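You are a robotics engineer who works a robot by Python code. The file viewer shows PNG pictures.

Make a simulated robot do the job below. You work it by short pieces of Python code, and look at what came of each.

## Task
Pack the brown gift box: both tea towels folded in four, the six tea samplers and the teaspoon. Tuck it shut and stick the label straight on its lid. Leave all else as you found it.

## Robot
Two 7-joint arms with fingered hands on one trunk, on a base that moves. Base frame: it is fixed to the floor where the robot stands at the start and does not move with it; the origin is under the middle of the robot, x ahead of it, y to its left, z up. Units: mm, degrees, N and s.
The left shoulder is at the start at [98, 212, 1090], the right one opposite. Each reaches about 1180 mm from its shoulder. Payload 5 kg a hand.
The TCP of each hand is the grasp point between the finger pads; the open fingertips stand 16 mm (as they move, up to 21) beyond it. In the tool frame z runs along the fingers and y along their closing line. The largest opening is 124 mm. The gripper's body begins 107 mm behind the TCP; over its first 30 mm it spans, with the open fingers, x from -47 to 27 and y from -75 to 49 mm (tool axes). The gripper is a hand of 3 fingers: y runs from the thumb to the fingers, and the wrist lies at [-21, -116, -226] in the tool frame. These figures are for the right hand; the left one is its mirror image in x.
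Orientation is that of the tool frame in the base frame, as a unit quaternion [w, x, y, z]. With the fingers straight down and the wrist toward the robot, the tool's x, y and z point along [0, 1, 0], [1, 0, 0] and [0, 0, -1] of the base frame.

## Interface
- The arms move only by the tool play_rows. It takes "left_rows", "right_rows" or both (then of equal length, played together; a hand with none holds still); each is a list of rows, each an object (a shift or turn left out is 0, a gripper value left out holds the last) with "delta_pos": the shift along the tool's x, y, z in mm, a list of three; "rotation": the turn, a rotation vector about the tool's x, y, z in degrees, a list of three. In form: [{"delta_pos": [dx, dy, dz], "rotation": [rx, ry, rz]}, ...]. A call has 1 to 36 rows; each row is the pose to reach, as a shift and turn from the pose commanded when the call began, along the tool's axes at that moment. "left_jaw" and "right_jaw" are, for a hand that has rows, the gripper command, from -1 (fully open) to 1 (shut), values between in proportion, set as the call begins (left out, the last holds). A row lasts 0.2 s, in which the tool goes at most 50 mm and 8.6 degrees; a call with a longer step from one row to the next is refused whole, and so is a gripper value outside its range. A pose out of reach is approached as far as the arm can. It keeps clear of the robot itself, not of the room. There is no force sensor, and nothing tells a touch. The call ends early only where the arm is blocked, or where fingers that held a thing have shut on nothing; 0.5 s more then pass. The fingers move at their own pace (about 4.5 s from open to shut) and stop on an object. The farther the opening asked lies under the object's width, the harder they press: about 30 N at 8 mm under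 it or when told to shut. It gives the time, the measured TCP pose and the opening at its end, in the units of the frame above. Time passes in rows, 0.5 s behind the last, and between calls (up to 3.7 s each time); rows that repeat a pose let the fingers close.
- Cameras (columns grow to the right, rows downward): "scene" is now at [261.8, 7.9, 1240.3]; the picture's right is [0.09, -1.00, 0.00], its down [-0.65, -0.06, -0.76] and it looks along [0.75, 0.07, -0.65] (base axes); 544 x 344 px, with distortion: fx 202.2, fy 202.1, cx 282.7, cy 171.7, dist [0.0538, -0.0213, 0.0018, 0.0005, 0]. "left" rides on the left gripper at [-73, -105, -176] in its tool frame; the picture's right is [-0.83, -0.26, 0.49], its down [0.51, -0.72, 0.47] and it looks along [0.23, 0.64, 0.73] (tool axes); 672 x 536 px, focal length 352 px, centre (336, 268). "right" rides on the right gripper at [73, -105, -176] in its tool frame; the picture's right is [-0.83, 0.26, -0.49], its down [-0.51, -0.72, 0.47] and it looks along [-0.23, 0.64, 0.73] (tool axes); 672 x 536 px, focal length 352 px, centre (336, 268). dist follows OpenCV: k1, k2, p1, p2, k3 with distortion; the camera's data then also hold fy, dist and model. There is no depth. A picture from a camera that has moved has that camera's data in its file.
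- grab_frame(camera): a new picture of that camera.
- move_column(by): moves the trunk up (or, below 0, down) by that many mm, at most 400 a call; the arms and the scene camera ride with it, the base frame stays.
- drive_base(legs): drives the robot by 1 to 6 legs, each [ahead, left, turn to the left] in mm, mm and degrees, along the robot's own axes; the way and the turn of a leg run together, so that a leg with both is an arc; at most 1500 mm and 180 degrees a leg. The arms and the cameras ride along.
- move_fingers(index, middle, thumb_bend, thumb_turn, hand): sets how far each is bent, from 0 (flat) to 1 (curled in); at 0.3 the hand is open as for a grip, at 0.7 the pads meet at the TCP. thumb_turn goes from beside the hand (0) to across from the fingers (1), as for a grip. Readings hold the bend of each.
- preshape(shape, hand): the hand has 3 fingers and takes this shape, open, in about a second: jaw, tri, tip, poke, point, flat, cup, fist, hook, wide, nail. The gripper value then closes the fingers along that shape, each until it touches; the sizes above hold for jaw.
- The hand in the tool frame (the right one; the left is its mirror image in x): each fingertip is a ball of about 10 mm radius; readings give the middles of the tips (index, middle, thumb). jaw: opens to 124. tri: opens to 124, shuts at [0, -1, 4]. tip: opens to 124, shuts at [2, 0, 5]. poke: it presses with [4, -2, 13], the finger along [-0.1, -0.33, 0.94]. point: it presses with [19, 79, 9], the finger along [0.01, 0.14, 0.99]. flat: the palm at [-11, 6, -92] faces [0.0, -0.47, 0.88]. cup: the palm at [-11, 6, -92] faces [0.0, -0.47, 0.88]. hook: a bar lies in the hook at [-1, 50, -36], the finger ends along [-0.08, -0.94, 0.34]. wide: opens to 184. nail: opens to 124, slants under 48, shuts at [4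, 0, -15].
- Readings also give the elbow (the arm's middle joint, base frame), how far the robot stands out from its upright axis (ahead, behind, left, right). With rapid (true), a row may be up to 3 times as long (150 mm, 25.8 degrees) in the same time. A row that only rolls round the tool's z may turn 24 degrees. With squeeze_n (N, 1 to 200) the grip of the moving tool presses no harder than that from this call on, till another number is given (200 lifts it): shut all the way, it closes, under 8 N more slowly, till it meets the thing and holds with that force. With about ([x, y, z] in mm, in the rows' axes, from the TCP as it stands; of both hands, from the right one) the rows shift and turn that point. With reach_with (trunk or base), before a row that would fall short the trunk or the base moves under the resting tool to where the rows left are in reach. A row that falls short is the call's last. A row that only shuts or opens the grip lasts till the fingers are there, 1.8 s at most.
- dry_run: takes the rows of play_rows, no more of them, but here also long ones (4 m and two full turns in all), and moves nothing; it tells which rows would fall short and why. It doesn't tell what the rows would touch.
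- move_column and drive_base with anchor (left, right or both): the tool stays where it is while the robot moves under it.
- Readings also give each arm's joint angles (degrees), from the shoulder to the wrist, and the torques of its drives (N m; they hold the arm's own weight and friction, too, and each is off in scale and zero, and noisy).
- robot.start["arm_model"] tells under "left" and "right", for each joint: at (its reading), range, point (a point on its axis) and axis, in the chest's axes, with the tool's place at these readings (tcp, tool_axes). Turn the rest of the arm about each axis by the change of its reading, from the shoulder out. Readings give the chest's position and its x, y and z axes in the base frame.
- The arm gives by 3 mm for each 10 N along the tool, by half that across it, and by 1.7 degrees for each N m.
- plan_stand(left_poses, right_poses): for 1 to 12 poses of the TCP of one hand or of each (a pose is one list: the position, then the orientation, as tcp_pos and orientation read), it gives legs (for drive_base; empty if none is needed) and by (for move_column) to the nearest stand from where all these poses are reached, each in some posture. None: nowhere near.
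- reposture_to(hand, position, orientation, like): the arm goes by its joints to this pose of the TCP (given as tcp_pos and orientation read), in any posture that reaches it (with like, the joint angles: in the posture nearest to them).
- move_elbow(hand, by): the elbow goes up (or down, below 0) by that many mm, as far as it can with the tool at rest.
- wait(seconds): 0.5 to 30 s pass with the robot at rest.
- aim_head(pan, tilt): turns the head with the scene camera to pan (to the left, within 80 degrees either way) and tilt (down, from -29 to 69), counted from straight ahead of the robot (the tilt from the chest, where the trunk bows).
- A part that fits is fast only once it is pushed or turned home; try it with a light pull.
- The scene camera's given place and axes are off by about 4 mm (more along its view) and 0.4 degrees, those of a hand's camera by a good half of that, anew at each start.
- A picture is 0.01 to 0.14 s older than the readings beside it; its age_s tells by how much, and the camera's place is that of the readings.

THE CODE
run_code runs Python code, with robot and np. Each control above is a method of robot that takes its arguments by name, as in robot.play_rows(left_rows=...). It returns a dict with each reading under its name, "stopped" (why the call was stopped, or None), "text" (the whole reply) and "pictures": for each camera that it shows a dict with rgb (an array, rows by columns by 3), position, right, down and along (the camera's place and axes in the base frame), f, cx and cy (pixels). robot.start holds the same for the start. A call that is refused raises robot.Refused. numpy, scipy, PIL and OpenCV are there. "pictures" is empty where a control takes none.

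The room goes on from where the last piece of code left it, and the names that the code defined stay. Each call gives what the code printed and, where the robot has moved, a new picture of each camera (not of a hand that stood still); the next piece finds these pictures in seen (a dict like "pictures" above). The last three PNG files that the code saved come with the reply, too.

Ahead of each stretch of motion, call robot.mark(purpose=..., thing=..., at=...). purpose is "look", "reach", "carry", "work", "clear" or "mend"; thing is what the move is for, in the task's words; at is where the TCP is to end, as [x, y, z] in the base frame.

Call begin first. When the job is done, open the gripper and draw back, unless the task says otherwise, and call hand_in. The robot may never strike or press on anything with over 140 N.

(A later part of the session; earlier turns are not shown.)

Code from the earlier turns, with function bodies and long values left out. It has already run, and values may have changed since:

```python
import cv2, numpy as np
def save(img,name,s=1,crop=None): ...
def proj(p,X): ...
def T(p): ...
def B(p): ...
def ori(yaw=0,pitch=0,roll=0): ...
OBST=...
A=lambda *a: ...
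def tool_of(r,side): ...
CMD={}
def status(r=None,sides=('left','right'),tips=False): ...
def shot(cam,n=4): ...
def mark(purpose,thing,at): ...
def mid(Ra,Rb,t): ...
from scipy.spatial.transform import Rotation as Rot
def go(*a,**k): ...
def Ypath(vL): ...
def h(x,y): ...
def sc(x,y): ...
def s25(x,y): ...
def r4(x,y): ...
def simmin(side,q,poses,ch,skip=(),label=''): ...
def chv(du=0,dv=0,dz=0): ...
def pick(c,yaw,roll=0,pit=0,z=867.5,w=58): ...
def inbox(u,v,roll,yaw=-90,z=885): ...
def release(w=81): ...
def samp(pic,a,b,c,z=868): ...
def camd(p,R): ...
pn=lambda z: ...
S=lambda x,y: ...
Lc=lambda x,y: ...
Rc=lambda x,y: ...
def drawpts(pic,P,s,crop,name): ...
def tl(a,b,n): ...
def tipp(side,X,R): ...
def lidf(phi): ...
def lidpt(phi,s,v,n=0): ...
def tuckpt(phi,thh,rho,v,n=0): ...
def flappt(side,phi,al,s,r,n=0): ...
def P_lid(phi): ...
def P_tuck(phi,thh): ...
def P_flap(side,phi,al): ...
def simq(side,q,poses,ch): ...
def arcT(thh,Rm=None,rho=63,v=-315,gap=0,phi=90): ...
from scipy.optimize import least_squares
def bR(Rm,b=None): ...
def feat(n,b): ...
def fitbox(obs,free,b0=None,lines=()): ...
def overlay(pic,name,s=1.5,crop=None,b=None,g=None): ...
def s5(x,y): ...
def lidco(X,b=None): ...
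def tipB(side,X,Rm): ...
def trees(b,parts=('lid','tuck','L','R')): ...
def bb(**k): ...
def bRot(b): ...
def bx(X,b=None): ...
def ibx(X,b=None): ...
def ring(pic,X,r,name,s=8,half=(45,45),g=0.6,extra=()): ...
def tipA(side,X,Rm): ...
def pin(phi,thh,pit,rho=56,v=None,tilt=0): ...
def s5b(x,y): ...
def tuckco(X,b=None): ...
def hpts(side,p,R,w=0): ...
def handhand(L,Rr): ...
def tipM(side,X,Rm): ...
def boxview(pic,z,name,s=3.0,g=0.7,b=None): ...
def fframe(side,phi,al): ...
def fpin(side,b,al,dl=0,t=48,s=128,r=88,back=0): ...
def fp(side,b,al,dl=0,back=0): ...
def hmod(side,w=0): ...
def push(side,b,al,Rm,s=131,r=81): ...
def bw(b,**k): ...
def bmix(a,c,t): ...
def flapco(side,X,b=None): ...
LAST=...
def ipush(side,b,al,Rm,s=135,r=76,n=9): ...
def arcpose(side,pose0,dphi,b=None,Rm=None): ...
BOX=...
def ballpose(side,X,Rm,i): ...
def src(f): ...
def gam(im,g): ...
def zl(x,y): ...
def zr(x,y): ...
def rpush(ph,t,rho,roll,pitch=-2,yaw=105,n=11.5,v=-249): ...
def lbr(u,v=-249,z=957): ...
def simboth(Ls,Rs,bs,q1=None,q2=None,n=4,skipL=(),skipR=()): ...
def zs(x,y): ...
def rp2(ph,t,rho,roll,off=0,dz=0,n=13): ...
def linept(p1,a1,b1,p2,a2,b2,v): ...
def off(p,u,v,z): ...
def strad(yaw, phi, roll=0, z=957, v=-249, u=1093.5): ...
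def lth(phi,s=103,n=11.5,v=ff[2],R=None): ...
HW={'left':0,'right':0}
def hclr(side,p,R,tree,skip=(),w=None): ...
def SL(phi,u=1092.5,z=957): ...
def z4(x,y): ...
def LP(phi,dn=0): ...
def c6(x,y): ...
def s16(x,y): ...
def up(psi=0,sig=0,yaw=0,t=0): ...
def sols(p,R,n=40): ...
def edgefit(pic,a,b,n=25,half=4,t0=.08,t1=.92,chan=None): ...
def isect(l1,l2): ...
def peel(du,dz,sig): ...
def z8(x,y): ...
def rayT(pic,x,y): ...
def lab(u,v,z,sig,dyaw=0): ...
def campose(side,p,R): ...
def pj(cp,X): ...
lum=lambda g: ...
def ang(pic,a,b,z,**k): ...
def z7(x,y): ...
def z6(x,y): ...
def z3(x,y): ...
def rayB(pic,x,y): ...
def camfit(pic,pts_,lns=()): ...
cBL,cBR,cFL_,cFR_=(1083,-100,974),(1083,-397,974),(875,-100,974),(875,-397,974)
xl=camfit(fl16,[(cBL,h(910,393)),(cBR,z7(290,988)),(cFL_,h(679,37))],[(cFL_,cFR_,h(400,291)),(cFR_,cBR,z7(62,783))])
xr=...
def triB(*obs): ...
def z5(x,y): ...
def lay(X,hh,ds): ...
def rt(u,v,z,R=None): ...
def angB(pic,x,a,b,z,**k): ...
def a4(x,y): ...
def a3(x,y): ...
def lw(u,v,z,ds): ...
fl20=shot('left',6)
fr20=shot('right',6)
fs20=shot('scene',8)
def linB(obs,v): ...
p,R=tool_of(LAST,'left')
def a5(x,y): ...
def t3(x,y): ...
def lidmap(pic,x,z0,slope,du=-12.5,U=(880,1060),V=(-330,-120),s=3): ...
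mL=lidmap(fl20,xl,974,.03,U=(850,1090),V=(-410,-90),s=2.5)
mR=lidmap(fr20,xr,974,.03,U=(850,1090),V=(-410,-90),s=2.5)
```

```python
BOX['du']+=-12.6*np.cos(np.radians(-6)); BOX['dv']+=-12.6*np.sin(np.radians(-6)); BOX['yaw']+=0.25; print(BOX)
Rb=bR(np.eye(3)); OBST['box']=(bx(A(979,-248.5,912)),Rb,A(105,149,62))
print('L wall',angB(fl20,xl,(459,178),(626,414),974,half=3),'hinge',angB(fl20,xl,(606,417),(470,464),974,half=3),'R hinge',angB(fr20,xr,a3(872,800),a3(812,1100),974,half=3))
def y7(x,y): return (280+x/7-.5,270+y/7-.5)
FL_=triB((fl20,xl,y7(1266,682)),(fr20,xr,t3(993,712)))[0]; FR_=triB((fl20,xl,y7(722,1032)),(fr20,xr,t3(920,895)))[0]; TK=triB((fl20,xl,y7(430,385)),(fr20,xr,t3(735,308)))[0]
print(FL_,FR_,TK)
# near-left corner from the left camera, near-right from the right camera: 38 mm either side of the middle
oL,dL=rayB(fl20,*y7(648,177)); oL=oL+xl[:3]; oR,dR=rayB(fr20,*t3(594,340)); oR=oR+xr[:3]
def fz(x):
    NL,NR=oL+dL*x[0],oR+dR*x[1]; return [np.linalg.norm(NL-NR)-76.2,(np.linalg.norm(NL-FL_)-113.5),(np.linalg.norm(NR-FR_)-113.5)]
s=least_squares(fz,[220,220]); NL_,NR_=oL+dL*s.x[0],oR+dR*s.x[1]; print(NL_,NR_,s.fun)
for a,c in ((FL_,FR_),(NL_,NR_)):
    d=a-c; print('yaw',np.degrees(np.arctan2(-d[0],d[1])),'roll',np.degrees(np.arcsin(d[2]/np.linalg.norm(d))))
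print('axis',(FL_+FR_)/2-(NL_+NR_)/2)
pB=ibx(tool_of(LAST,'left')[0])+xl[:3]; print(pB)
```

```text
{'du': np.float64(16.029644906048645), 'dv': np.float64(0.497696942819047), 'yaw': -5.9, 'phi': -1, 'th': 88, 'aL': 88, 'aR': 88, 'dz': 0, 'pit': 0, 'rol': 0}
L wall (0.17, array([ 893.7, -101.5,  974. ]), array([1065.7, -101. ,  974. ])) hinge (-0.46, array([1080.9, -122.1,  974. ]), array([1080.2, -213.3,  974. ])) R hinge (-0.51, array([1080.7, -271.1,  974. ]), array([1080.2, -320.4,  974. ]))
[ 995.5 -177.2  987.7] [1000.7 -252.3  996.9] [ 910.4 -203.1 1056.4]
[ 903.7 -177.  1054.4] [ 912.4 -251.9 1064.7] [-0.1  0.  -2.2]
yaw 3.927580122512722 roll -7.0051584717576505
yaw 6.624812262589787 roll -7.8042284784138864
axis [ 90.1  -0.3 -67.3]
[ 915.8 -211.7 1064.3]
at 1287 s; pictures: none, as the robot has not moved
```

```python
oK,dK=rayB(fr20,*t3(757,547)); oK=oK+xr[:3]; KR=oK+dK*(-252-oK[1])/dK[1]; print('kink',KR,np.linalg.norm(KR-NR_),np.degrees(np.arctan2(NR_[2]-KR[2],KR[0]-NR_[0])))
e=(FL_-FR_)/np.linalg.norm(FL_-FR_); Ec=(FL_+FR_)/2
l=Ec-TK; l=l-e*(l@e); l/=np.linalg.norm(l); M0=np.stack([l,e,np.cross(l,e)],1)
sl=np.radians(37); l1=A(np.cos(sl),0,-np.sin(sl)); M1=np.stack([l1,A(0,1,0),np.cross(l1,A(0,1,0))],1); Rlev=M1@M0.T; print(np.degrees(Rot.from_matrix(Rlev).as_rotvec()))
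pl,Rl=CMD['left']; pB=ibx(pl)+xl[:3]; Et=A(1040,-256,980)
pB2=Et+Rlev@(pB-Ec); TK2=Et+Rlev@(TK-Ec); print(pB2,TK2)
P1=(pl+Rb@(pB2-pB),Rb@Rlev@Rb.T@Rl)
p0,Rr0=CMD['right']; Rv=bR(ori(96,6,2))
Rs=[(off(p0,3,-5,14),Rr0),rt(1058,-305,1022,mid(Rr0,Rv,.6)),rt(1072,-338,1027,Rv)]
Ls=[(pl+(P1[0]-pl)*.1+A(0,0,2),mid(Rl,P1[1],.15)),(pl+(P1[0]-pl)*.65+A(0,0,5),mid(Rl,P1[1],.75)),P1]
HW['right']=20; simboth(Ls,Rs,[bb()]*3)
mark('mend','label',P1[0])
r=go(left=Ls,right=Rs,wr=20,step=15,deg=4)
status(r,tips=True)
fl21=shot('left',6); fr21=shot('right',6)
save(gam(fl21['rgb'],.55),'l.png',7,(280,270,480,430)); save(gam(fr21['rgb'],.6),'r.png',5,(180,120,400,340)); save(gam(fl21['rgb'],.6),'l2.png',1.5)
```

```text
kink [ 946.2 -252.  1048.5] 37.47211589295778 25.69353599463212
[ 7.   0.1 -3.9]
[ 959.2 -256.7 1052.2] [ 953.1 -246.3 1045.5]
0 [ 935 -205 1061] [1050 -270  999] [ 119   12 -108  112   94  -62 -102] [ 95  62 -92  95 126 -57 -63] {'lbox': (60, 'tip'), 'lcard': (34, 'palm'), 'lsign': (36, 'knuckle'), 'rbox': (-4, 'ttip')}
1 [ 956 -231 1058] [1067 -315 1023] [ 119    7 -108  105   95  -66 -105] [ 97  65 -91  93 127 -61 -66] {'lbox': (57, 'tip'), 'lcard': (41, 'palm'), 'lsign': (44, 'knuckle'), 'rbox': (12, 'ttip')}
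2 [ 969 -248 1048] [1078 -349 1028] [ 118    3 -108  101   96  -67 -107] [ 97  66 -90  90 127 -63 -69] {'lbox': (48, 'tip'), 'lcard': (59, 'palm'), 'lsign': (63, 'knuckle'), 'rbox': (32, 'ttip')}
t 1289.0 stopped None base [381.6, -41.8, 21.1] chest [ 382.2 -114.4 1344.2]
left tcp [ 968.4 -249.  1048.3] err [-0.6 -0.5 -0.2] [0.1 0.2 0.1] w 14.7 elb [ 831.2  168.6 1435. ] q [ 119.    3. -108.  101.   96.  -67. -107.] {'sign': (74, 'knuckle'), 'box': (89, 'knuckle'), 'wall': (314, 'thumb')}
right tcp [1077.8 -349.6 1027.6] err [-0.2 -0.4 -0.7] [-0.   0.2  0. ] w 19.5 elb [ 725.1 -700.5 1308.1] q [ 98.  66. -92.  90. 128. -63. -69.] {'box': (108, 'knuckle'), 'wall': (135, 'fore'), 'sign': (178, 'fore')}
t 1289.0 stopped None base [381.6, -41.8, 21.1] chest [ 382.2 -114.4 1344.2]
left tcp [ 968.4 -249.  1048.3] err [-0.6 -0.5 -0.2] [0.1 0.2 0.1] w 14.7 elb [ 831.2  168.6 1435. ] q [ 119.    3. -108.  101.   96.  -67. -107.] {'sign': (74, 'knuckle'), 'box': (89, 'knuckle'), 'wall': (314, 'thumb')}
   tips [[-8.2, 17.1, 4.9], [14.7, 17.1, 4.8], [-0.1, -18.0, 2.9]] bend [0.65, 0.65, 0.65, 1.0] tau [37.0, 4.18, 16.03, -3.52, -0.54, -0.68, -0.07]
right tcp [1077.8 -349.6 1027.6] err [-0.2 -0.4 -0.7] [-0.   0.2  0. ] w 19.5 elb [ 725.1 -700.5 1308.1] q [ 98.  66. -92.  90. 128. -63. -69.] {'box': (108, 'knuckle'), 'wall': (135, 'fore'), 'sign': (178, 'fore')}
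   tips [[7.5, 19.6, 5.0], [-15.1, 20.2, 4.7], [-0.6, -20.3, 3.3]] bend [0.64, 0.63, 0.64, 1.0] tau [32.08, 4.77, 18.33, -0.05, 1.38, -0.43, 0.18]
at 1289 s; pictures: scene, right, left, l.png, r.png, l2.png
```

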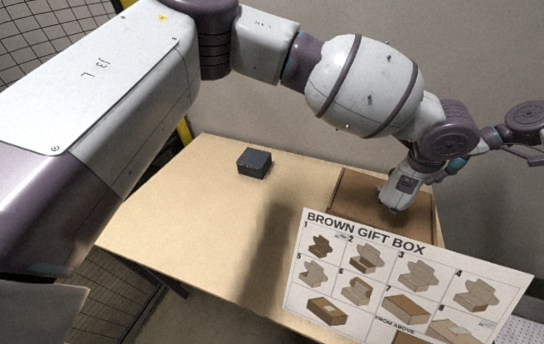

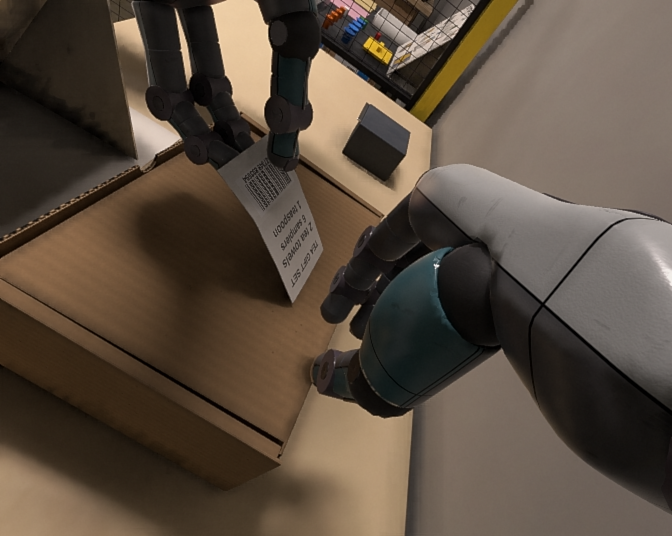

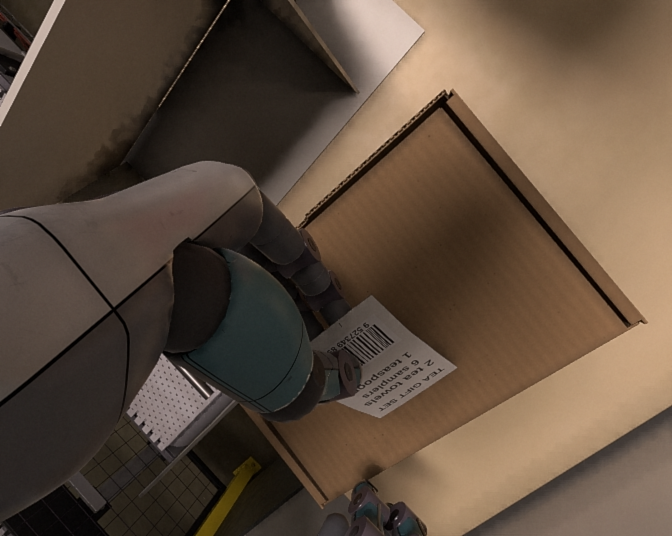

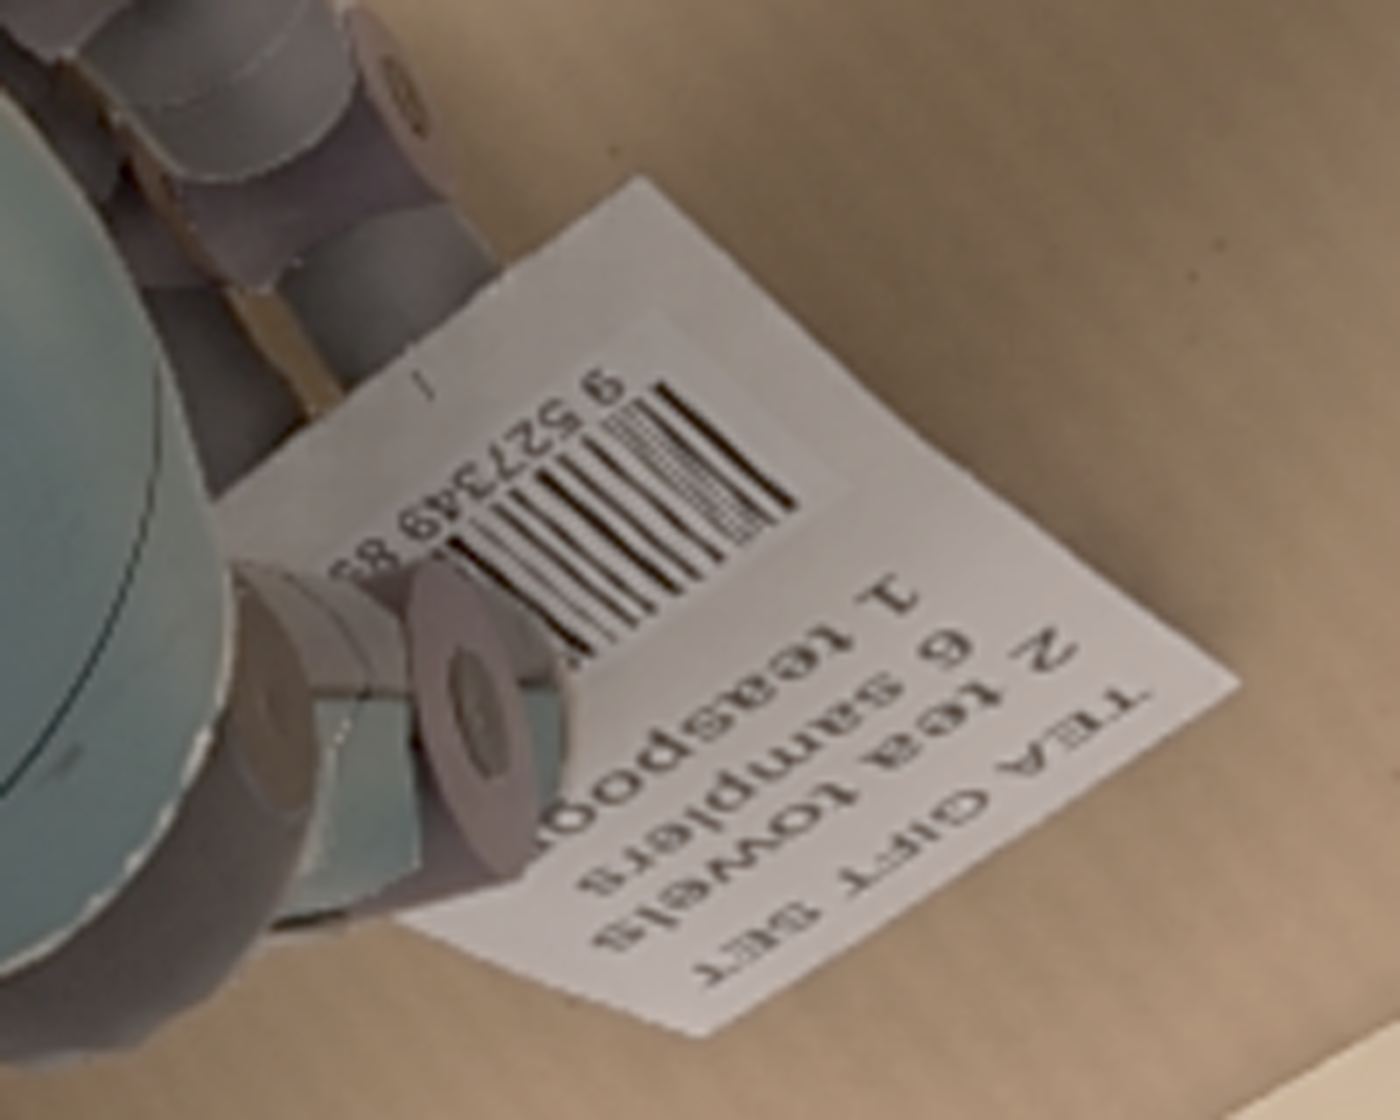

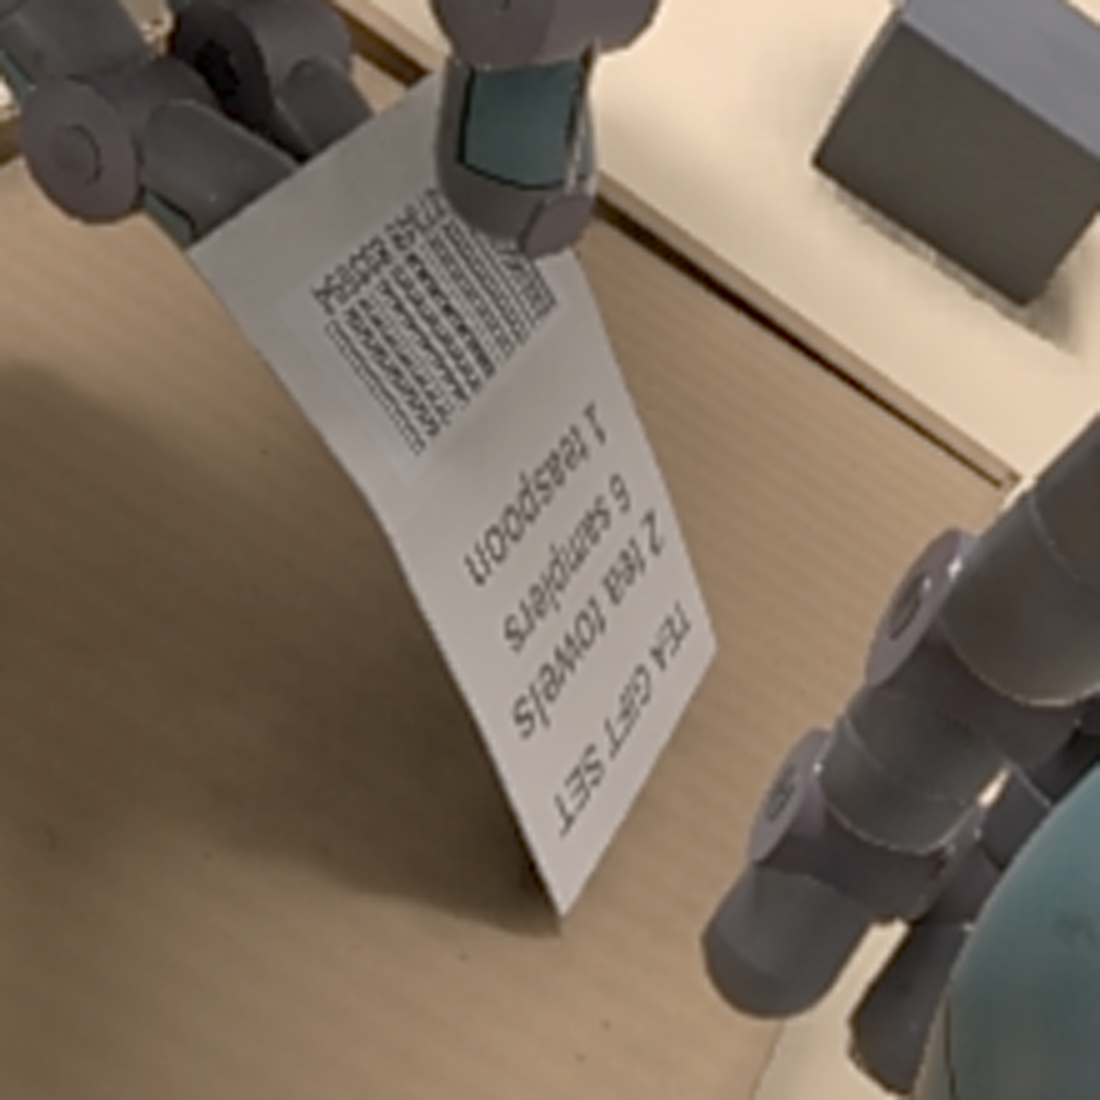

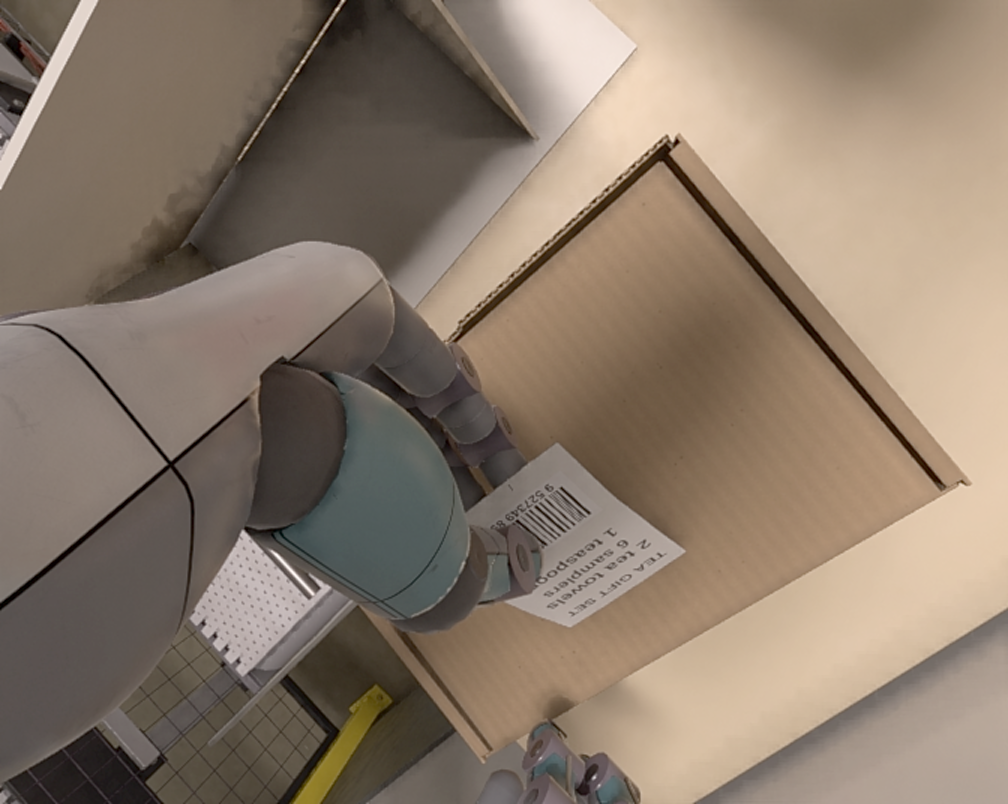

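```python
def w5(x,y): return (180+x/5-.5,120+y/5-.5)
xl3=camfit(fl21,[(cBL,(646.8,322.3)),(cBR,(323.3,508.5)),(cFL_,(452.5,88.5))],[(cFL_,cFR_,(301,222))])
xr3=camfit(fr21,[(cBL,w5(1020,478)),(cBR,(280.3,463.3)),((1083,-397,850),(226,490))],[(cFR_,cBR,(2,299))])
for a,c in ((xl,xr),(xl3,xr3)):
    FL_,e1=triB((fl21,a,y7(1243,682)),(fr21,c,w5(718,649))); FR_,e2=triB((fl21,a,y7(704,1039)),(fr21,c,w5(561,919)))
    d=FL_-FR_; print(FL_,e1,FR_,e2,'width',np.linalg.norm(d),'yaw',np.degrees(np.arctan2(-d[0],d[1])),'roll',np.degrees(np.arcsin(d[2]/np.linalg.norm(d))))
print('L wall',angB(fl21,xl3,(452.5,88.5),(646.8,322.3),974,half=3),'hinge',angB(fl21,xl3,(625,329),(390,462),974,half=3),'R wall',angB(fr21,xr3,(2,299),(279,464),974,half=3))
p,R=tool_of(LAST,'left'); print('tcp',ibx(p)+xl3[:3],[np.round(ibx(p+R@np.array(t))+xl3[:3],1) for t in LAST['left_fingertips']])
```

```text
[ 5.4 -4.5  3.9  0.3] [ 0.  -0.2 -0.   0.1  0.1 -0.  -0.5  0.1  0.1 -0.3  0.6]
[ 0.9  3.1 -0.2  0.2] [-0.2 -0.1 -0.2  0.4  0.8  0.4 -0.3 -0.7 -0.2  0.1  0.5]
[1039.6 -220.9  977.1] [np.float64(0.5), np.float64(0.5)] [1039.6 -296.7  978.8] [np.float64(0.1), np.float64(0.1)] width 75.84917600598642 yaw -0.027474454884593384 roll -1.2857782788229
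[1039.2 -219.7  977.7] [np.float64(0.8), np.float64(0.8)] [1039.5 -295.6  979.1] [np.float64(0.2), np.float64(0.2)] width 75.85541889665157 yaw 0.2144123080753082 roll -1.1218548377682396
L wall (0.21, array([ 892.5, -100. ,  974. ]), array([1066.7,  -99.4,  974. ])) hinge (-0.56, array([1081. , -126.5,  974. ]), array([1079.3, -296.8,  974. ])) R wall (-0.32, array([ 916.7, -397.2,  974. ]), array([1066.2, -398.1,  974. ]))
tcp [ 958.  -256.5 1052.2] [array([ 949.6, -247.7, 1036.9]), array([ 946.4, -270.4, 1037.8]), array([ 973.3, -258.1, 1062. ])]
at 1289 s; pictures: none, as the robot has not moved
```

```python
xl,xr=xl3,xr3
pl,Rl=CMD['left']; pB=ibx(tool_of(LAST,'left')[0])+xl[:3]; E=A(1039.5,-257.5,973); TKn=A(952.5,-247.5,1044)
def lay2(X,hh,ds):
    Rr_=Rot.from_euler('xy',[1.1,ds],degrees=True).as_matrix()
    q=A(E[0]-X,TKn[1]-1.2,E[2]+hh)+Rr_@(pB-TKn); return pl+Rb@(q-pB),Rb@Rr_@Rb.T@Rl
Ls=[lay2(87,65.5,0),lay2(94,53,0),lay2(99,41,2),lay2(101,30,5),lay2(100.5,22,8)]
Rpr=bR(ori(92,2.5,5)); print([np.round(Rb.T@Rpr@np.array(t),1) for t in LAST['right_fingertips']])
p0,Rr0=CMD['right']
Rs=[rt(1072,-336,1027,Rr0),rt(1068,-325,1026,Rr0),rt(1056,-302,1021,mid(Rr0,Rpr,.4)),rt(1038,-276,1011,mid(Rr0,Rpr,.8)),rt(1020,-258,1000)]
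simboth(Ls+[Ls[-1]],Rs+[rt(1018,-257.5,981)],[bb(phi=-2.3)]*6)
for u in (1005,995,985):
    for ro in (5,15,25): print(u,ro,handhand(Ls[-1],rt(u,-257,985,bR(ori(92,2.5,ro)))))
```

```text
[array([-8.6, 19.5, -3.5]), array([13.9, 20.9, -5.1]), array([  1. , -20.1,  -4.2])]
0 [ 969 -250 1043] [1077 -348 1027] [ 118    3 -109  101   95  -67 -107] [ 98  66 -92  91 128 -62 -69] {'lbox': (46, 'tip'), 'lcard': (67, 'palm'), 'lsign': (73, 'palm'), 'rbox': (34, 'ttip')}
1 [ 962 -249 1030] [1074 -336 1026] [ 118    2 -110  102   94  -66 -106] [ 98  66 -92  92 127 -61 -68] {'lbox': (34, 'tip'), 'lcard': (60, 'palm'), 'lsign': (65, 'palm'), 'rbox': (34, 'ttip')}
2 [ 957 -249 1018] [1065 -312 1021] [ 117    2 -110  101   95  -67 -107] [ 99  65 -93  94 125 -59 -62] {'lbox': (22, 'tip'), 'lcard': (60, 'palm'), 'lsign': (63, 'palm'), 'rbox': (30, 'mtip')}
3 [ 956 -248 1007] [1050 -285 1011] [ 115    2 -110   99   98  -68 -109] [ 99  64 -95  97 122 -56 -56] {'lbox': (11, 'tip'), 'lcard': (61, 'palm'), 'lsign': (64, 'palm'), 'rbox': (19, 'mtip'), 'arms': (62,), 'hands': (57, 't1', 'pip')}
4 [ 956 -248  998] [1034 -265 1000] [ 114    2 -109   97  101  -69 -112] [ 99  63 -96 100 119 -54 -52] {'lbox': (4, 'tip'), 'lcard': (66, 'palm'), 'lsign': (69, 'palm'), 'rbox': (9, 'mtip'), 'arms': (39,), 'hands': (39, 't1', 'pip')}
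5 [ 956 -248  998] [1032 -264  981] [ 114    2 -109   97  101  -69 -112] [ 98  63 -97 100 119 -52 -53] {'lbox': (4, 'tip'), 'lcard': (71, 'palm'), 'lsign': (74, 'palm'), 'rbox': (-8, 'mtip'), 'arms': (40,), 'hands': (38, 'tip_', 'pip')}
1005 5 (26, 'ttip', 'd0')
1005 15 (27, 'ttip', 'd0')
1005 25 (27, 'ttip', 'tip')
995 5 (16, 'ttip', 'd0')
995 15 (17, 'ttip', 'd0')
995 25 (18, 'ttip', 'tip')
985 5 (7, 'ttip', 'd0')
985 15 (8, 'ttip', 'd0')
985 25 (9, 'ttip', 'tip')
at 1289 s; pictures: none, as the robot has not moved
```

```python
mark('carry','label',Ls[-1][0])
r=go(left=Ls,right=Rs,step=11,deg=3)
status(r,tips=True)
fl22=shot('left',6); fr22=shot('right',6)
save(gam(fl22['rgb'],.6),'l.png',4,(250,250,560,520)); save(gam(fr22['rgb'],.6),'r.png',3,(100,130,500,500))
```

```text
t 1291.8 stopped None base [381.6, -41.9, 21.0] chest [ 381.8 -114.6 1344.7]
left tcp [ 955.5 -248.   998.9] err [-0.9  0.5  0.4] [-0.1  0.  -0. ] w 14.7 elb [ 838.2  158.1 1396. ] q [ 114.    2. -109.   97.  100.  -69. -112.] {'box': (50, 'knuckle'), 'sign': (73, 'palm'), 'wall': (300, 'cam')}
right tcp [1033.4 -265.6  999.8] err [-0.2 -0.8 -0.4] [ 0.1 -0.1  0.1] w 19.5 elb [ 744.3 -685.  1304.8] q [ 98.  63. -95. 100. 119. -54. -52.] {'box': (79, 'knuckle'), 'sign': (137, 'fore'), 'wall': (176, 'fore')}
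t 1291.8 stopped None base [381.6, -41.9, 21.0] chest [ 381.8 -114.6 1344.7]
left tcp [ 955.5 -248.   998.9] err [-0.9  0.5  0.4] [-0.1  0.  -0. ] w 14.7 elb [ 838.2  158.1 1396. ] q [ 114.    2. -109.   97.  100.  -69. -112.] {'box': (50, 'knuckle'), 'sign': (73, 'palm'), 'wall': (300, 'cam')}
   tips [[-9.7, 16.6, 4.7], [14.7, 17.1, 4.8], [-0.1, -18.0, 2.9]] bend [0.66, 0.65, 0.65, 1.0] tau [37.39, 2.24, 15.77, -2.27, -0.27, -0.62, 0.0]
right tcp [1033.4 -265.6  999.8] err [-0.2 -0.8 -0.4] [ 0.1 -0.1  0.1] w 19.5 elb [ 744.3 -685.  1304.8] q [ 98.  63. -95. 100. 119. -54. -52.] {'box': (79, 'knuckle'), 'sign': (137, 'fore'), 'wall': (176, 'fore')}
   tips [[7.5, 19.6, 5.0], [-15.1, 20.2, 4.7], [-0.6, -20.3, 3.3]] bend [0.64, 0.63, 0.64, 1.0] tau [30.63, 4.74, 18.77, 0.47, 1.35, 0.05, -0.02]
at 1292 s; pictures: scene, right, left, l.png, r.png
```

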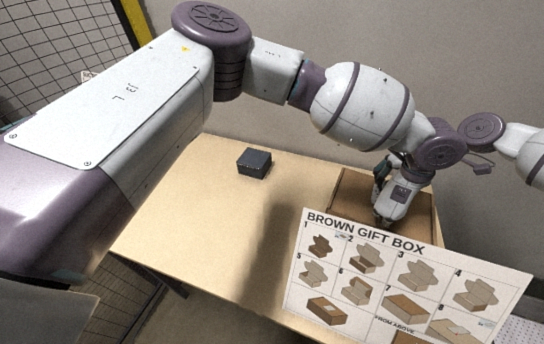

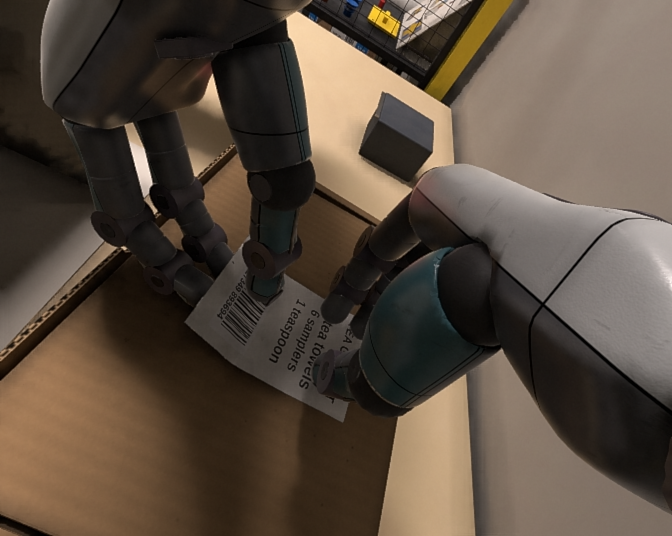

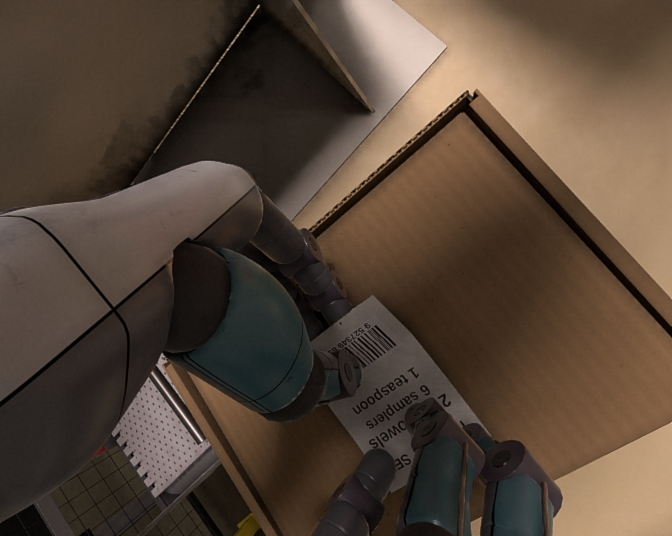

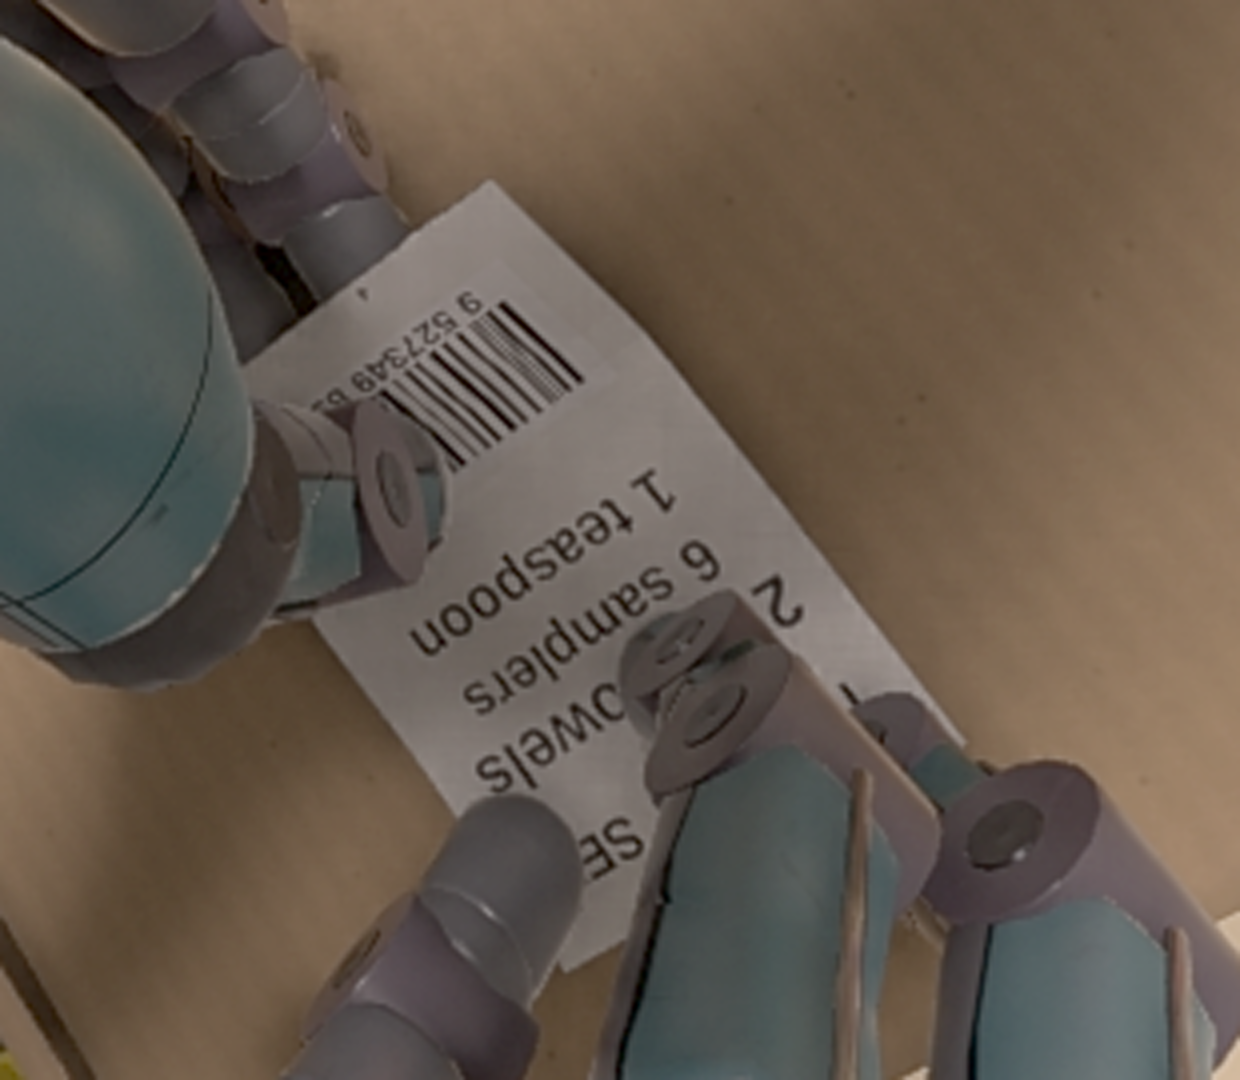

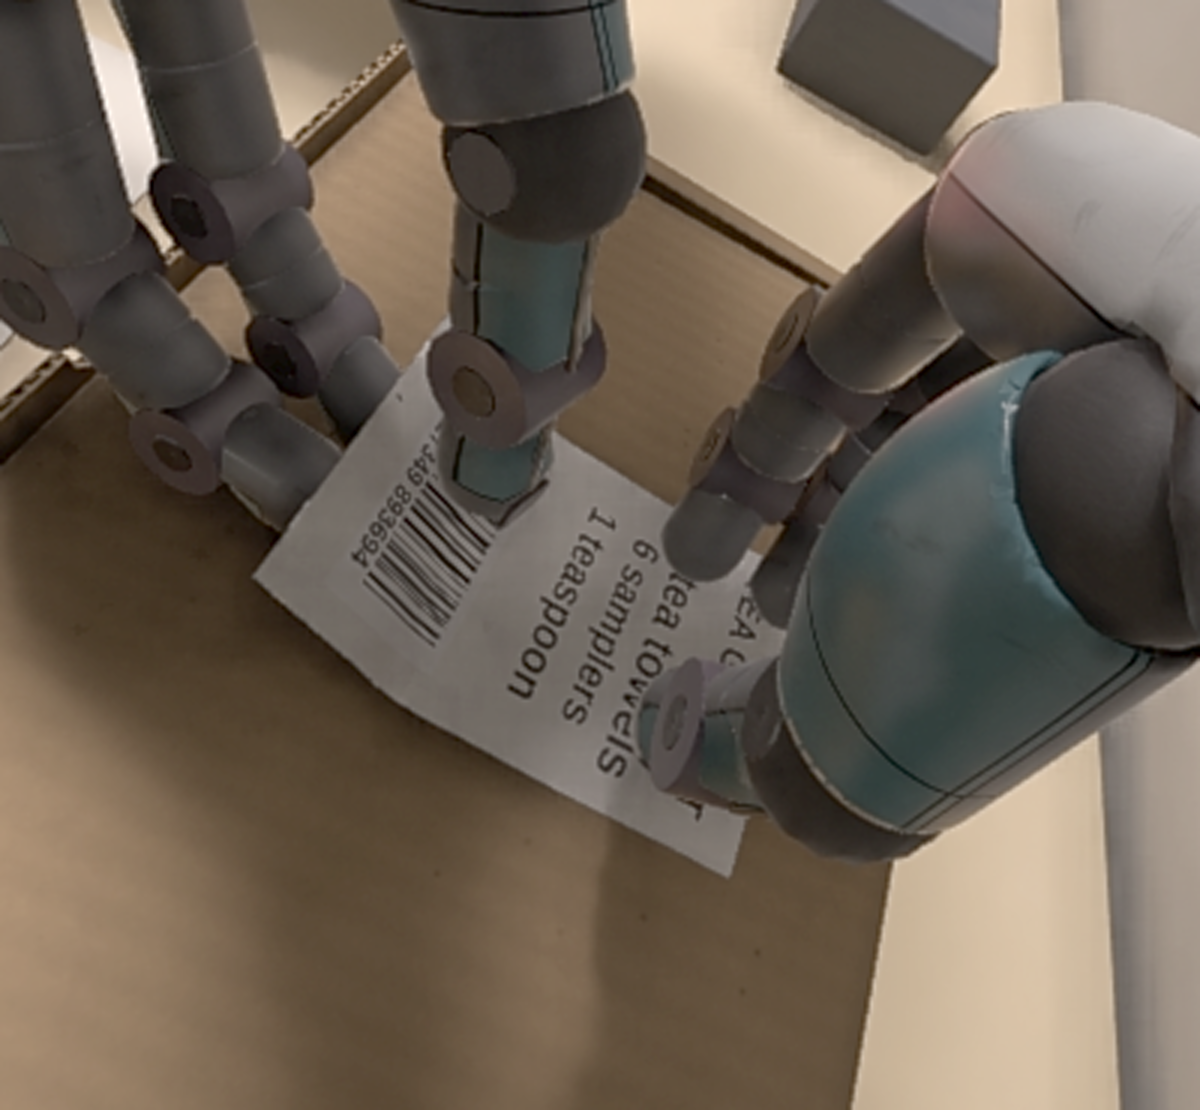

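```python
def b4(x,y): return (250+x/4-.5,250+y/4-.5)
def onlid(pic,x,c,dz=0):
    o,d=rayB(pic,*c); o=o+x[:3]; d=Rot.from_rotvec([0,0,np.radians(x[3])]).as_matrix()@d; z=973
    for _ in range(3): Y=o+d*(z-o[2])/d[2]; z=974+dz-(1082-Y[0])*0.028
    return np.round(Y,1)
print('L left',angB(fl22,xl,b4(790,510),b4(900,660),973,half=3),onlid(fl22,xl,b4(965,742)),onlid(fl22,xl,b4(565,971)))
print('L right',angB(fl22,xl,b4(390,725),b4(455,815),973,half=3))
print('L wall',angB(fl22,xl,(477,90),(670,294),974,half=3))
print('R right',angB(fr22,xr,a3(731,878),a3(560,790),973,half=3),onlid(fr22,xr,a3(731,878)))
print('R hinge',angB(fr22,xr,a3(890,870),a3(853,1100),974,half=3))
print('FR',triB((fl22,xl,b4(565,971)),(fr22,xr,a3(731,878))),'tick',triB((fl22,xl,b4(363,294)),(fr22,xr,a3(401,398))))
for c in ((252,576),(405,707),(560,790),(731,878)):
    o,d=rayB(fr22,*a3(*c)); o=o+xr[:3]; print(np.round(o+d*(-296-o[1])/d[1],1),end=' ')
```

```text
L left (0.69, array([1005.2, -220.6,  971.8]), array([1027.6, -220.4,  972.5])) [1044.2 -220.2  972.9] [1044.4 -296.8  972.9]
L right (2.08, array([ 998.8, -298.1,  971.7]), array([1013.7, -297.6,  972.1]))
L wall (0.12, array([ 889.3, -100.3,  974. ]), array([1016.7, -100.1,  974. ]))
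R right (-0.96, array([1042.5, -293. ,  972.9]), array([1008.9, -292.4,  971.9])) [1045.8 -292.9  973. ]
R hinge (-0.27, array([1081.5, -279.7,  974. ]), array([1081.3, -317.8,  974. ]))
FR (array([1043.4, -294.7,  977.1]), [np.float64(0.8), np.float64(0.8)]) tick (array([ 938.1, -246.4,  999.9]), [np.float64(1.0), np.float64(1.0)])
[ 937.  -296.  1003.5] [ 970.6 -296.   983.4] [1004.3 -296.   981. ] [1043.4 -296.   979.8]
at 1292 s; pictures: none, as the robot has not moved
```

```python
Rs=[rt(1021,-258,990),rt(1021,-258,980.5)]
mark('work','label',Rs[-1][0])
r=go(right=Rs,step=4,deg=4,hold=2)
status(r,tips=True)
fl23=shot('left',6); fr23=shot('right',6)
save(gam(fl23['rgb'],.6),'l.png',4,(250,250,560,520)); save(gam(fr23['rgb'],.6),'r.png',3,(100,130,500,500))
```

```text
t 1293.7 stopped None base [381.6, -41.8, 21.0] chest [ 379.5 -113.8 1344.9]
right tcp [1034.9 -264.1  988.4] err [0.3 0.7 7.7] [-0.2 -0.4  0.1] w 19.7 elb [ 747.  -682.4 1300.1] q [ 97.  63. -95. 100. 118. -53. -53.] {'box': (68, 'knuckle'), 'sign': (131, 'fore'), 'wall': (177, 'fore')}
t 1293.7 stopped None base [381.6, -41.8, 21.0] chest [ 379.5 -113.8 1344.9]
left tcp [ 954.3 -248.2  998.4] err [-2.2  0.3 -0.1] [-0.  -0.1  0.1] w 14.7 elb [ 838.4  158.1 1394.7] q [ 114.    2. -109.   97.  100.  -69. -112.] {'box': (49, 'knuckle'), 'sign': (71, 'palm'), 'wall': (302, 'cam')}
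   tips [[-9.3, 16.0, 4.7], [14.7, 17.1, 4.8], [-0.1, -18.0, 2.9]] bend [0.66, 0.65, 0.65, 1.0] tau [37.52, 2.71, 16.38, -2.58, -0.22, -0.76, -0.1]
right tcp [1034.9 -264.1  988.4] err [0.3 0.7 7.7] [-0.2 -0.4  0.1] w 19.7 elb [ 747.  -682.4 1300.1] q [ 97.  63. -95. 100. 118. -53. -53.] {'box': (68, 'knuckle'), 'sign': (131, 'fore'), 'wall': (177, 'fore')}
   tips [[7.5, 19.6, 5.0], [-16.1, 18.8, 5.1], [-0.2, -21.2, 3.8]] bend [0.64, 0.64, 0.63, 1.0] tau [21.79, 4.45, 9.61, -0.63, -0.6, -0.37, -0.08]
at 1294 s; pictures: scene, right, l.png, r.png
```

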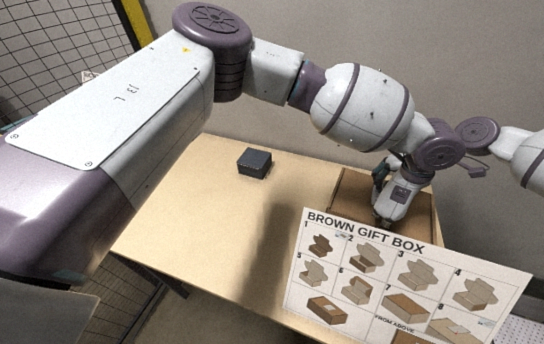

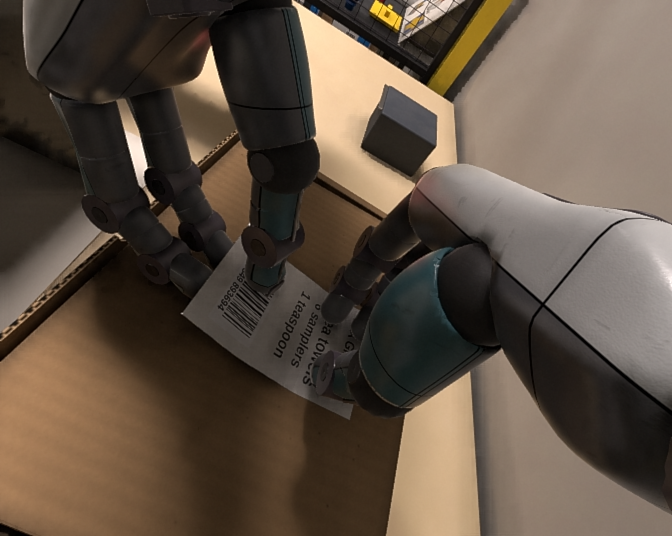

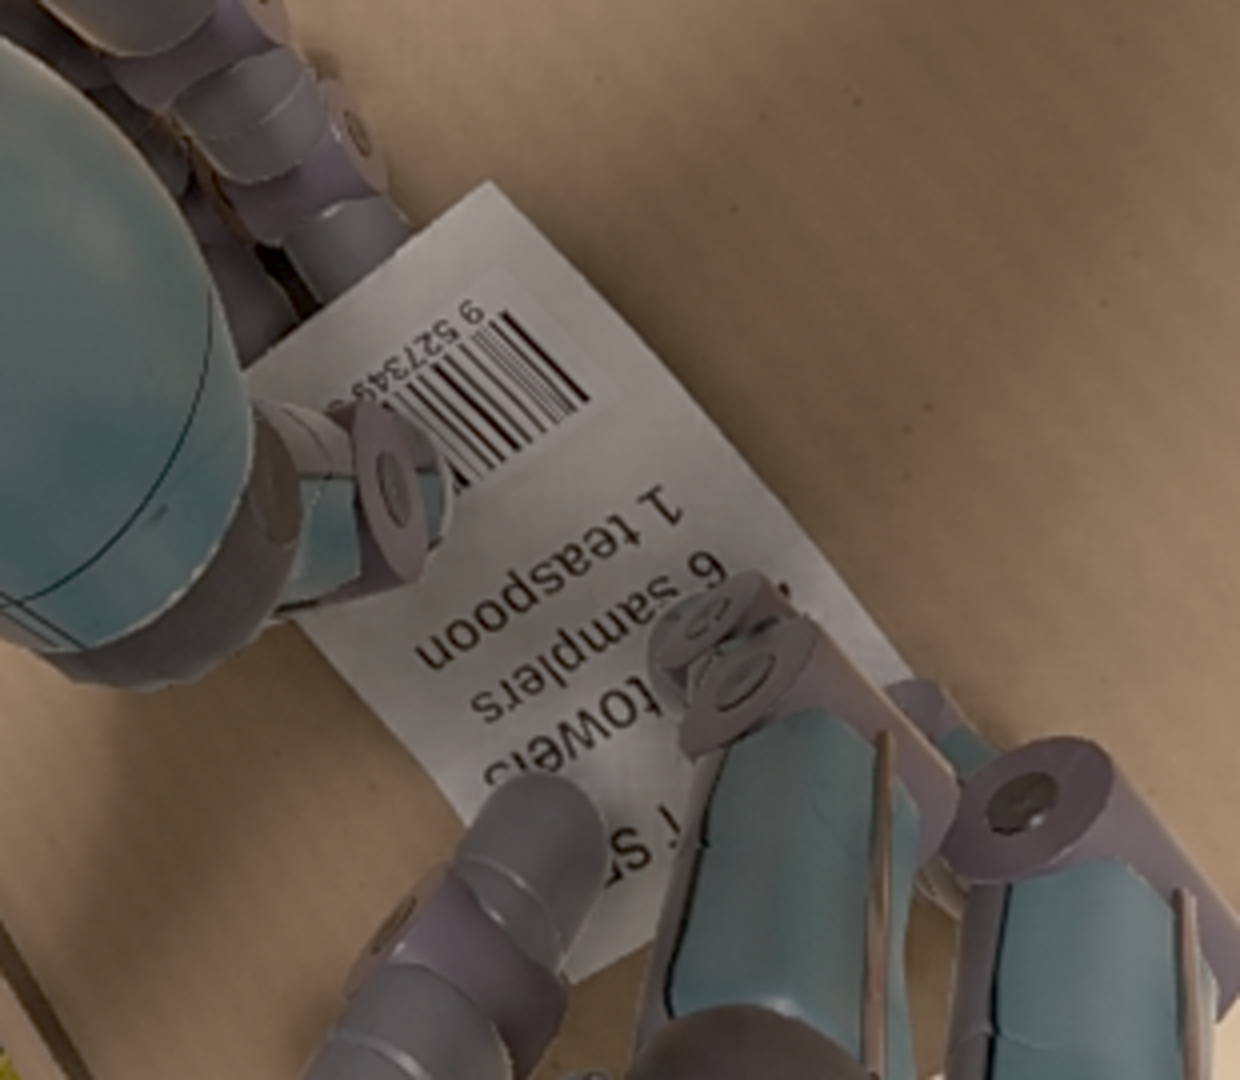

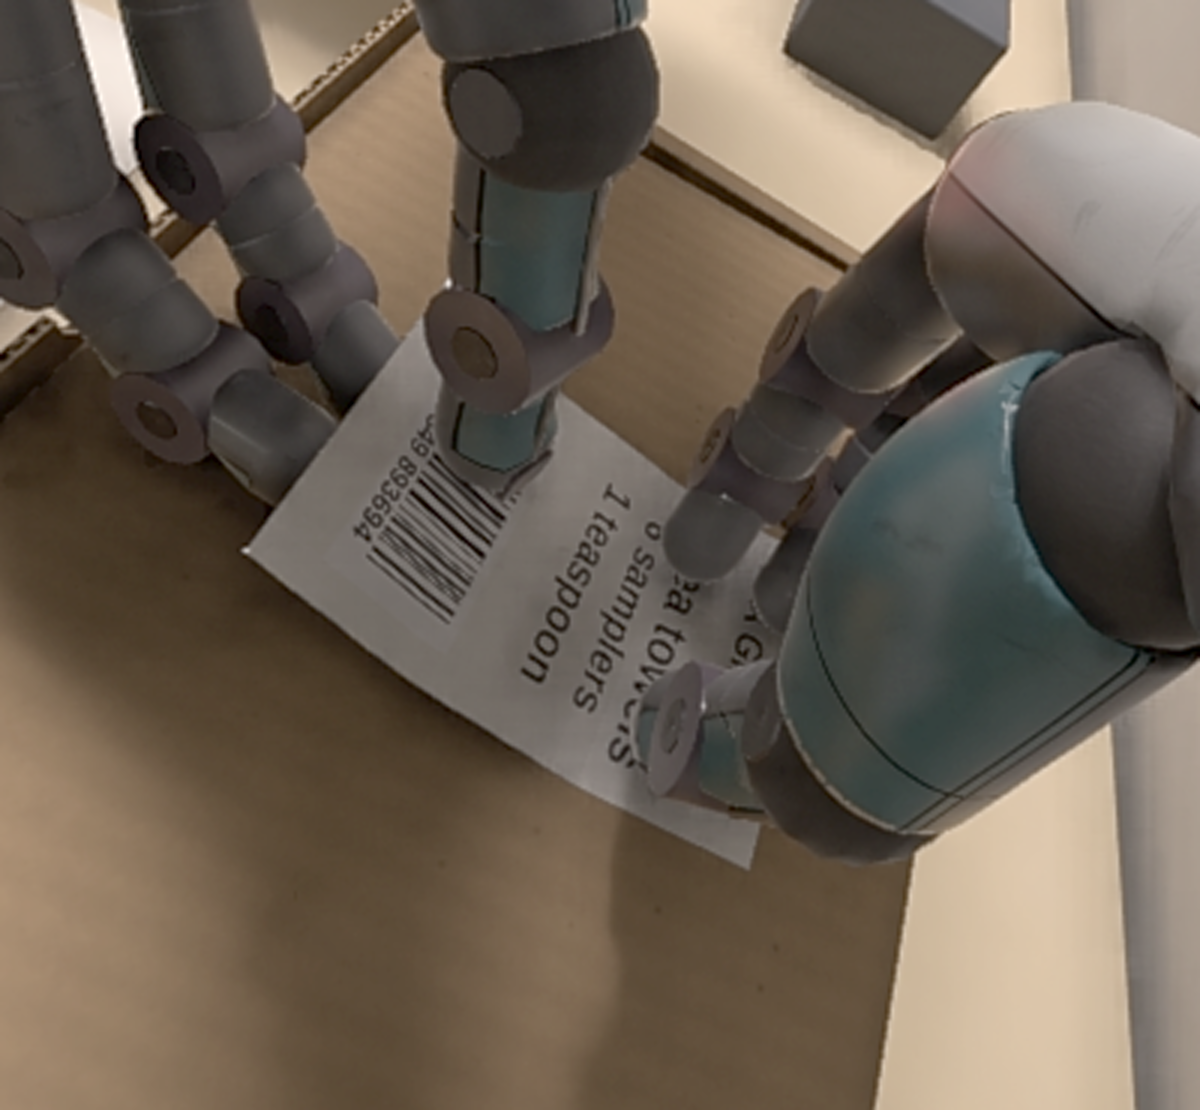

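```python
pl,Rl=CMD['left']; cI=pl+Rl@np.array(LAST['left_fingertips'][0])
def lroll(u,v,z,ds):
    Rr_=Rb@Rot.from_euler('y',ds,degrees=True).as_matrix()@Rb.T; return cI+Rb@A(u,v,z)+Rr_@(pl-cI),Rr_@Rl
Ls=[lroll(-6,0,-1,2),lroll(-14,0,-2,4)]
simboth(Ls,[CMD['right']]*2,[bb(phi=-2.3)]*2)
mark('clear','label',Ls[-1][0])
r=go(left=Ls,step=4,deg=3)
status(r,tips=True)
fl24=shot('left',6); fr24=shot('right',6)
save(gam(fl24['rgb'],.6),'l.png',4,(250,250,560,520)); save(gam(fr24['rgb'],.6),'r.png',3,(100,130,500,500))
```

```text
0 [ 951 -248  997] [1035 -265  981] [ 113    2 -109   96  102  -70 -113] [ 97  63 -95  99 119 -53 -53] {'lbox': (3, 'tip'), 'lcard': (68, 'palm'), 'lsign': (72, 'palm'), 'rbox': (-8, 'ttip'), 'arms': (44,), 'hands': (42, 'tmcp', 'mcp')}
1 [ 943 -247  996] [1035 -265  981] [ 113    2 -109   96  104  -71 -114] [ 97  63 -95  99 119 -53 -53] {'lbox': (2, 'tip'), 'lcard': (63, 'palm'), 'lsign': (68, 'palm'), 'rbox': (-8, 'ttip'), 'arms': (46,), 'hands': (45, 'tmcp', 'mcp')}
t 1295.5 stopped None base [381.6, -41.9, 21.0] chest [ 379.9 -114.1 1344.8]
left tcp [ 942.5 -247.4  995.7] err [-0.9 -0.2 -0.1] [-0.1 -0.3  0.1] w 14.7 elb [ 839.6  158.7 1387.1] q [ 113.    2. -108.   96.  104.  -71. -114.] {'box': (51, 'knuckle'), 'sign': (66, 'palm'), 'wall': (300, 'cam')}
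t 1295.5 stopped None base [381.6, -41.9, 21.0] chest [ 379.9 -114.1 1344.8]
left tcp [ 942.5 -247.4  995.7] err [-0.9 -0.2 -0.1] [-0.1 -0.3  0.1] w 14.7 elb [ 839.6  158.7 1387.1] q [ 113.    2. -108.   96.  104.  -71. -114.] {'box': (51, 'knuckle'), 'sign': (66, 'palm'), 'wall': (300, 'cam')}
   tips [[-9.3, 16.0, 4.7], [14.7, 17.1, 4.8], [-0.1, -18.0, 2.9]] bend [0.66, 0.65, 0.65, 1.0] tau [37.55, 1.43, 16.2, -3.03, -0.08, -0.78, -0.07]
right tcp [1035.2 -264.8  988.7] err [0.6 0.1 8. ] [-0.2 -0.4 -0. ] w 19.4 elb [ 745.7 -683.5 1299.9] q [ 97.  63. -95. 100. 118. -53. -52.] {'box': (69, 'knuckle'), 'sign': (131, 'fore'), 'wall': (176, 'fore')}
   tips [[7.5, 19.6, 5.0], [-14.7, 20.3, 4.6], [-0.1, -19.9, 4.3]] bend [0.64, 0.64, 0.64, 1.0] tau [22.66, 3.44, 10.59, -0.11, -0.1, -0.15, -0.05]
at 1296 s; pictures: scene, left, l.png, r.png
```

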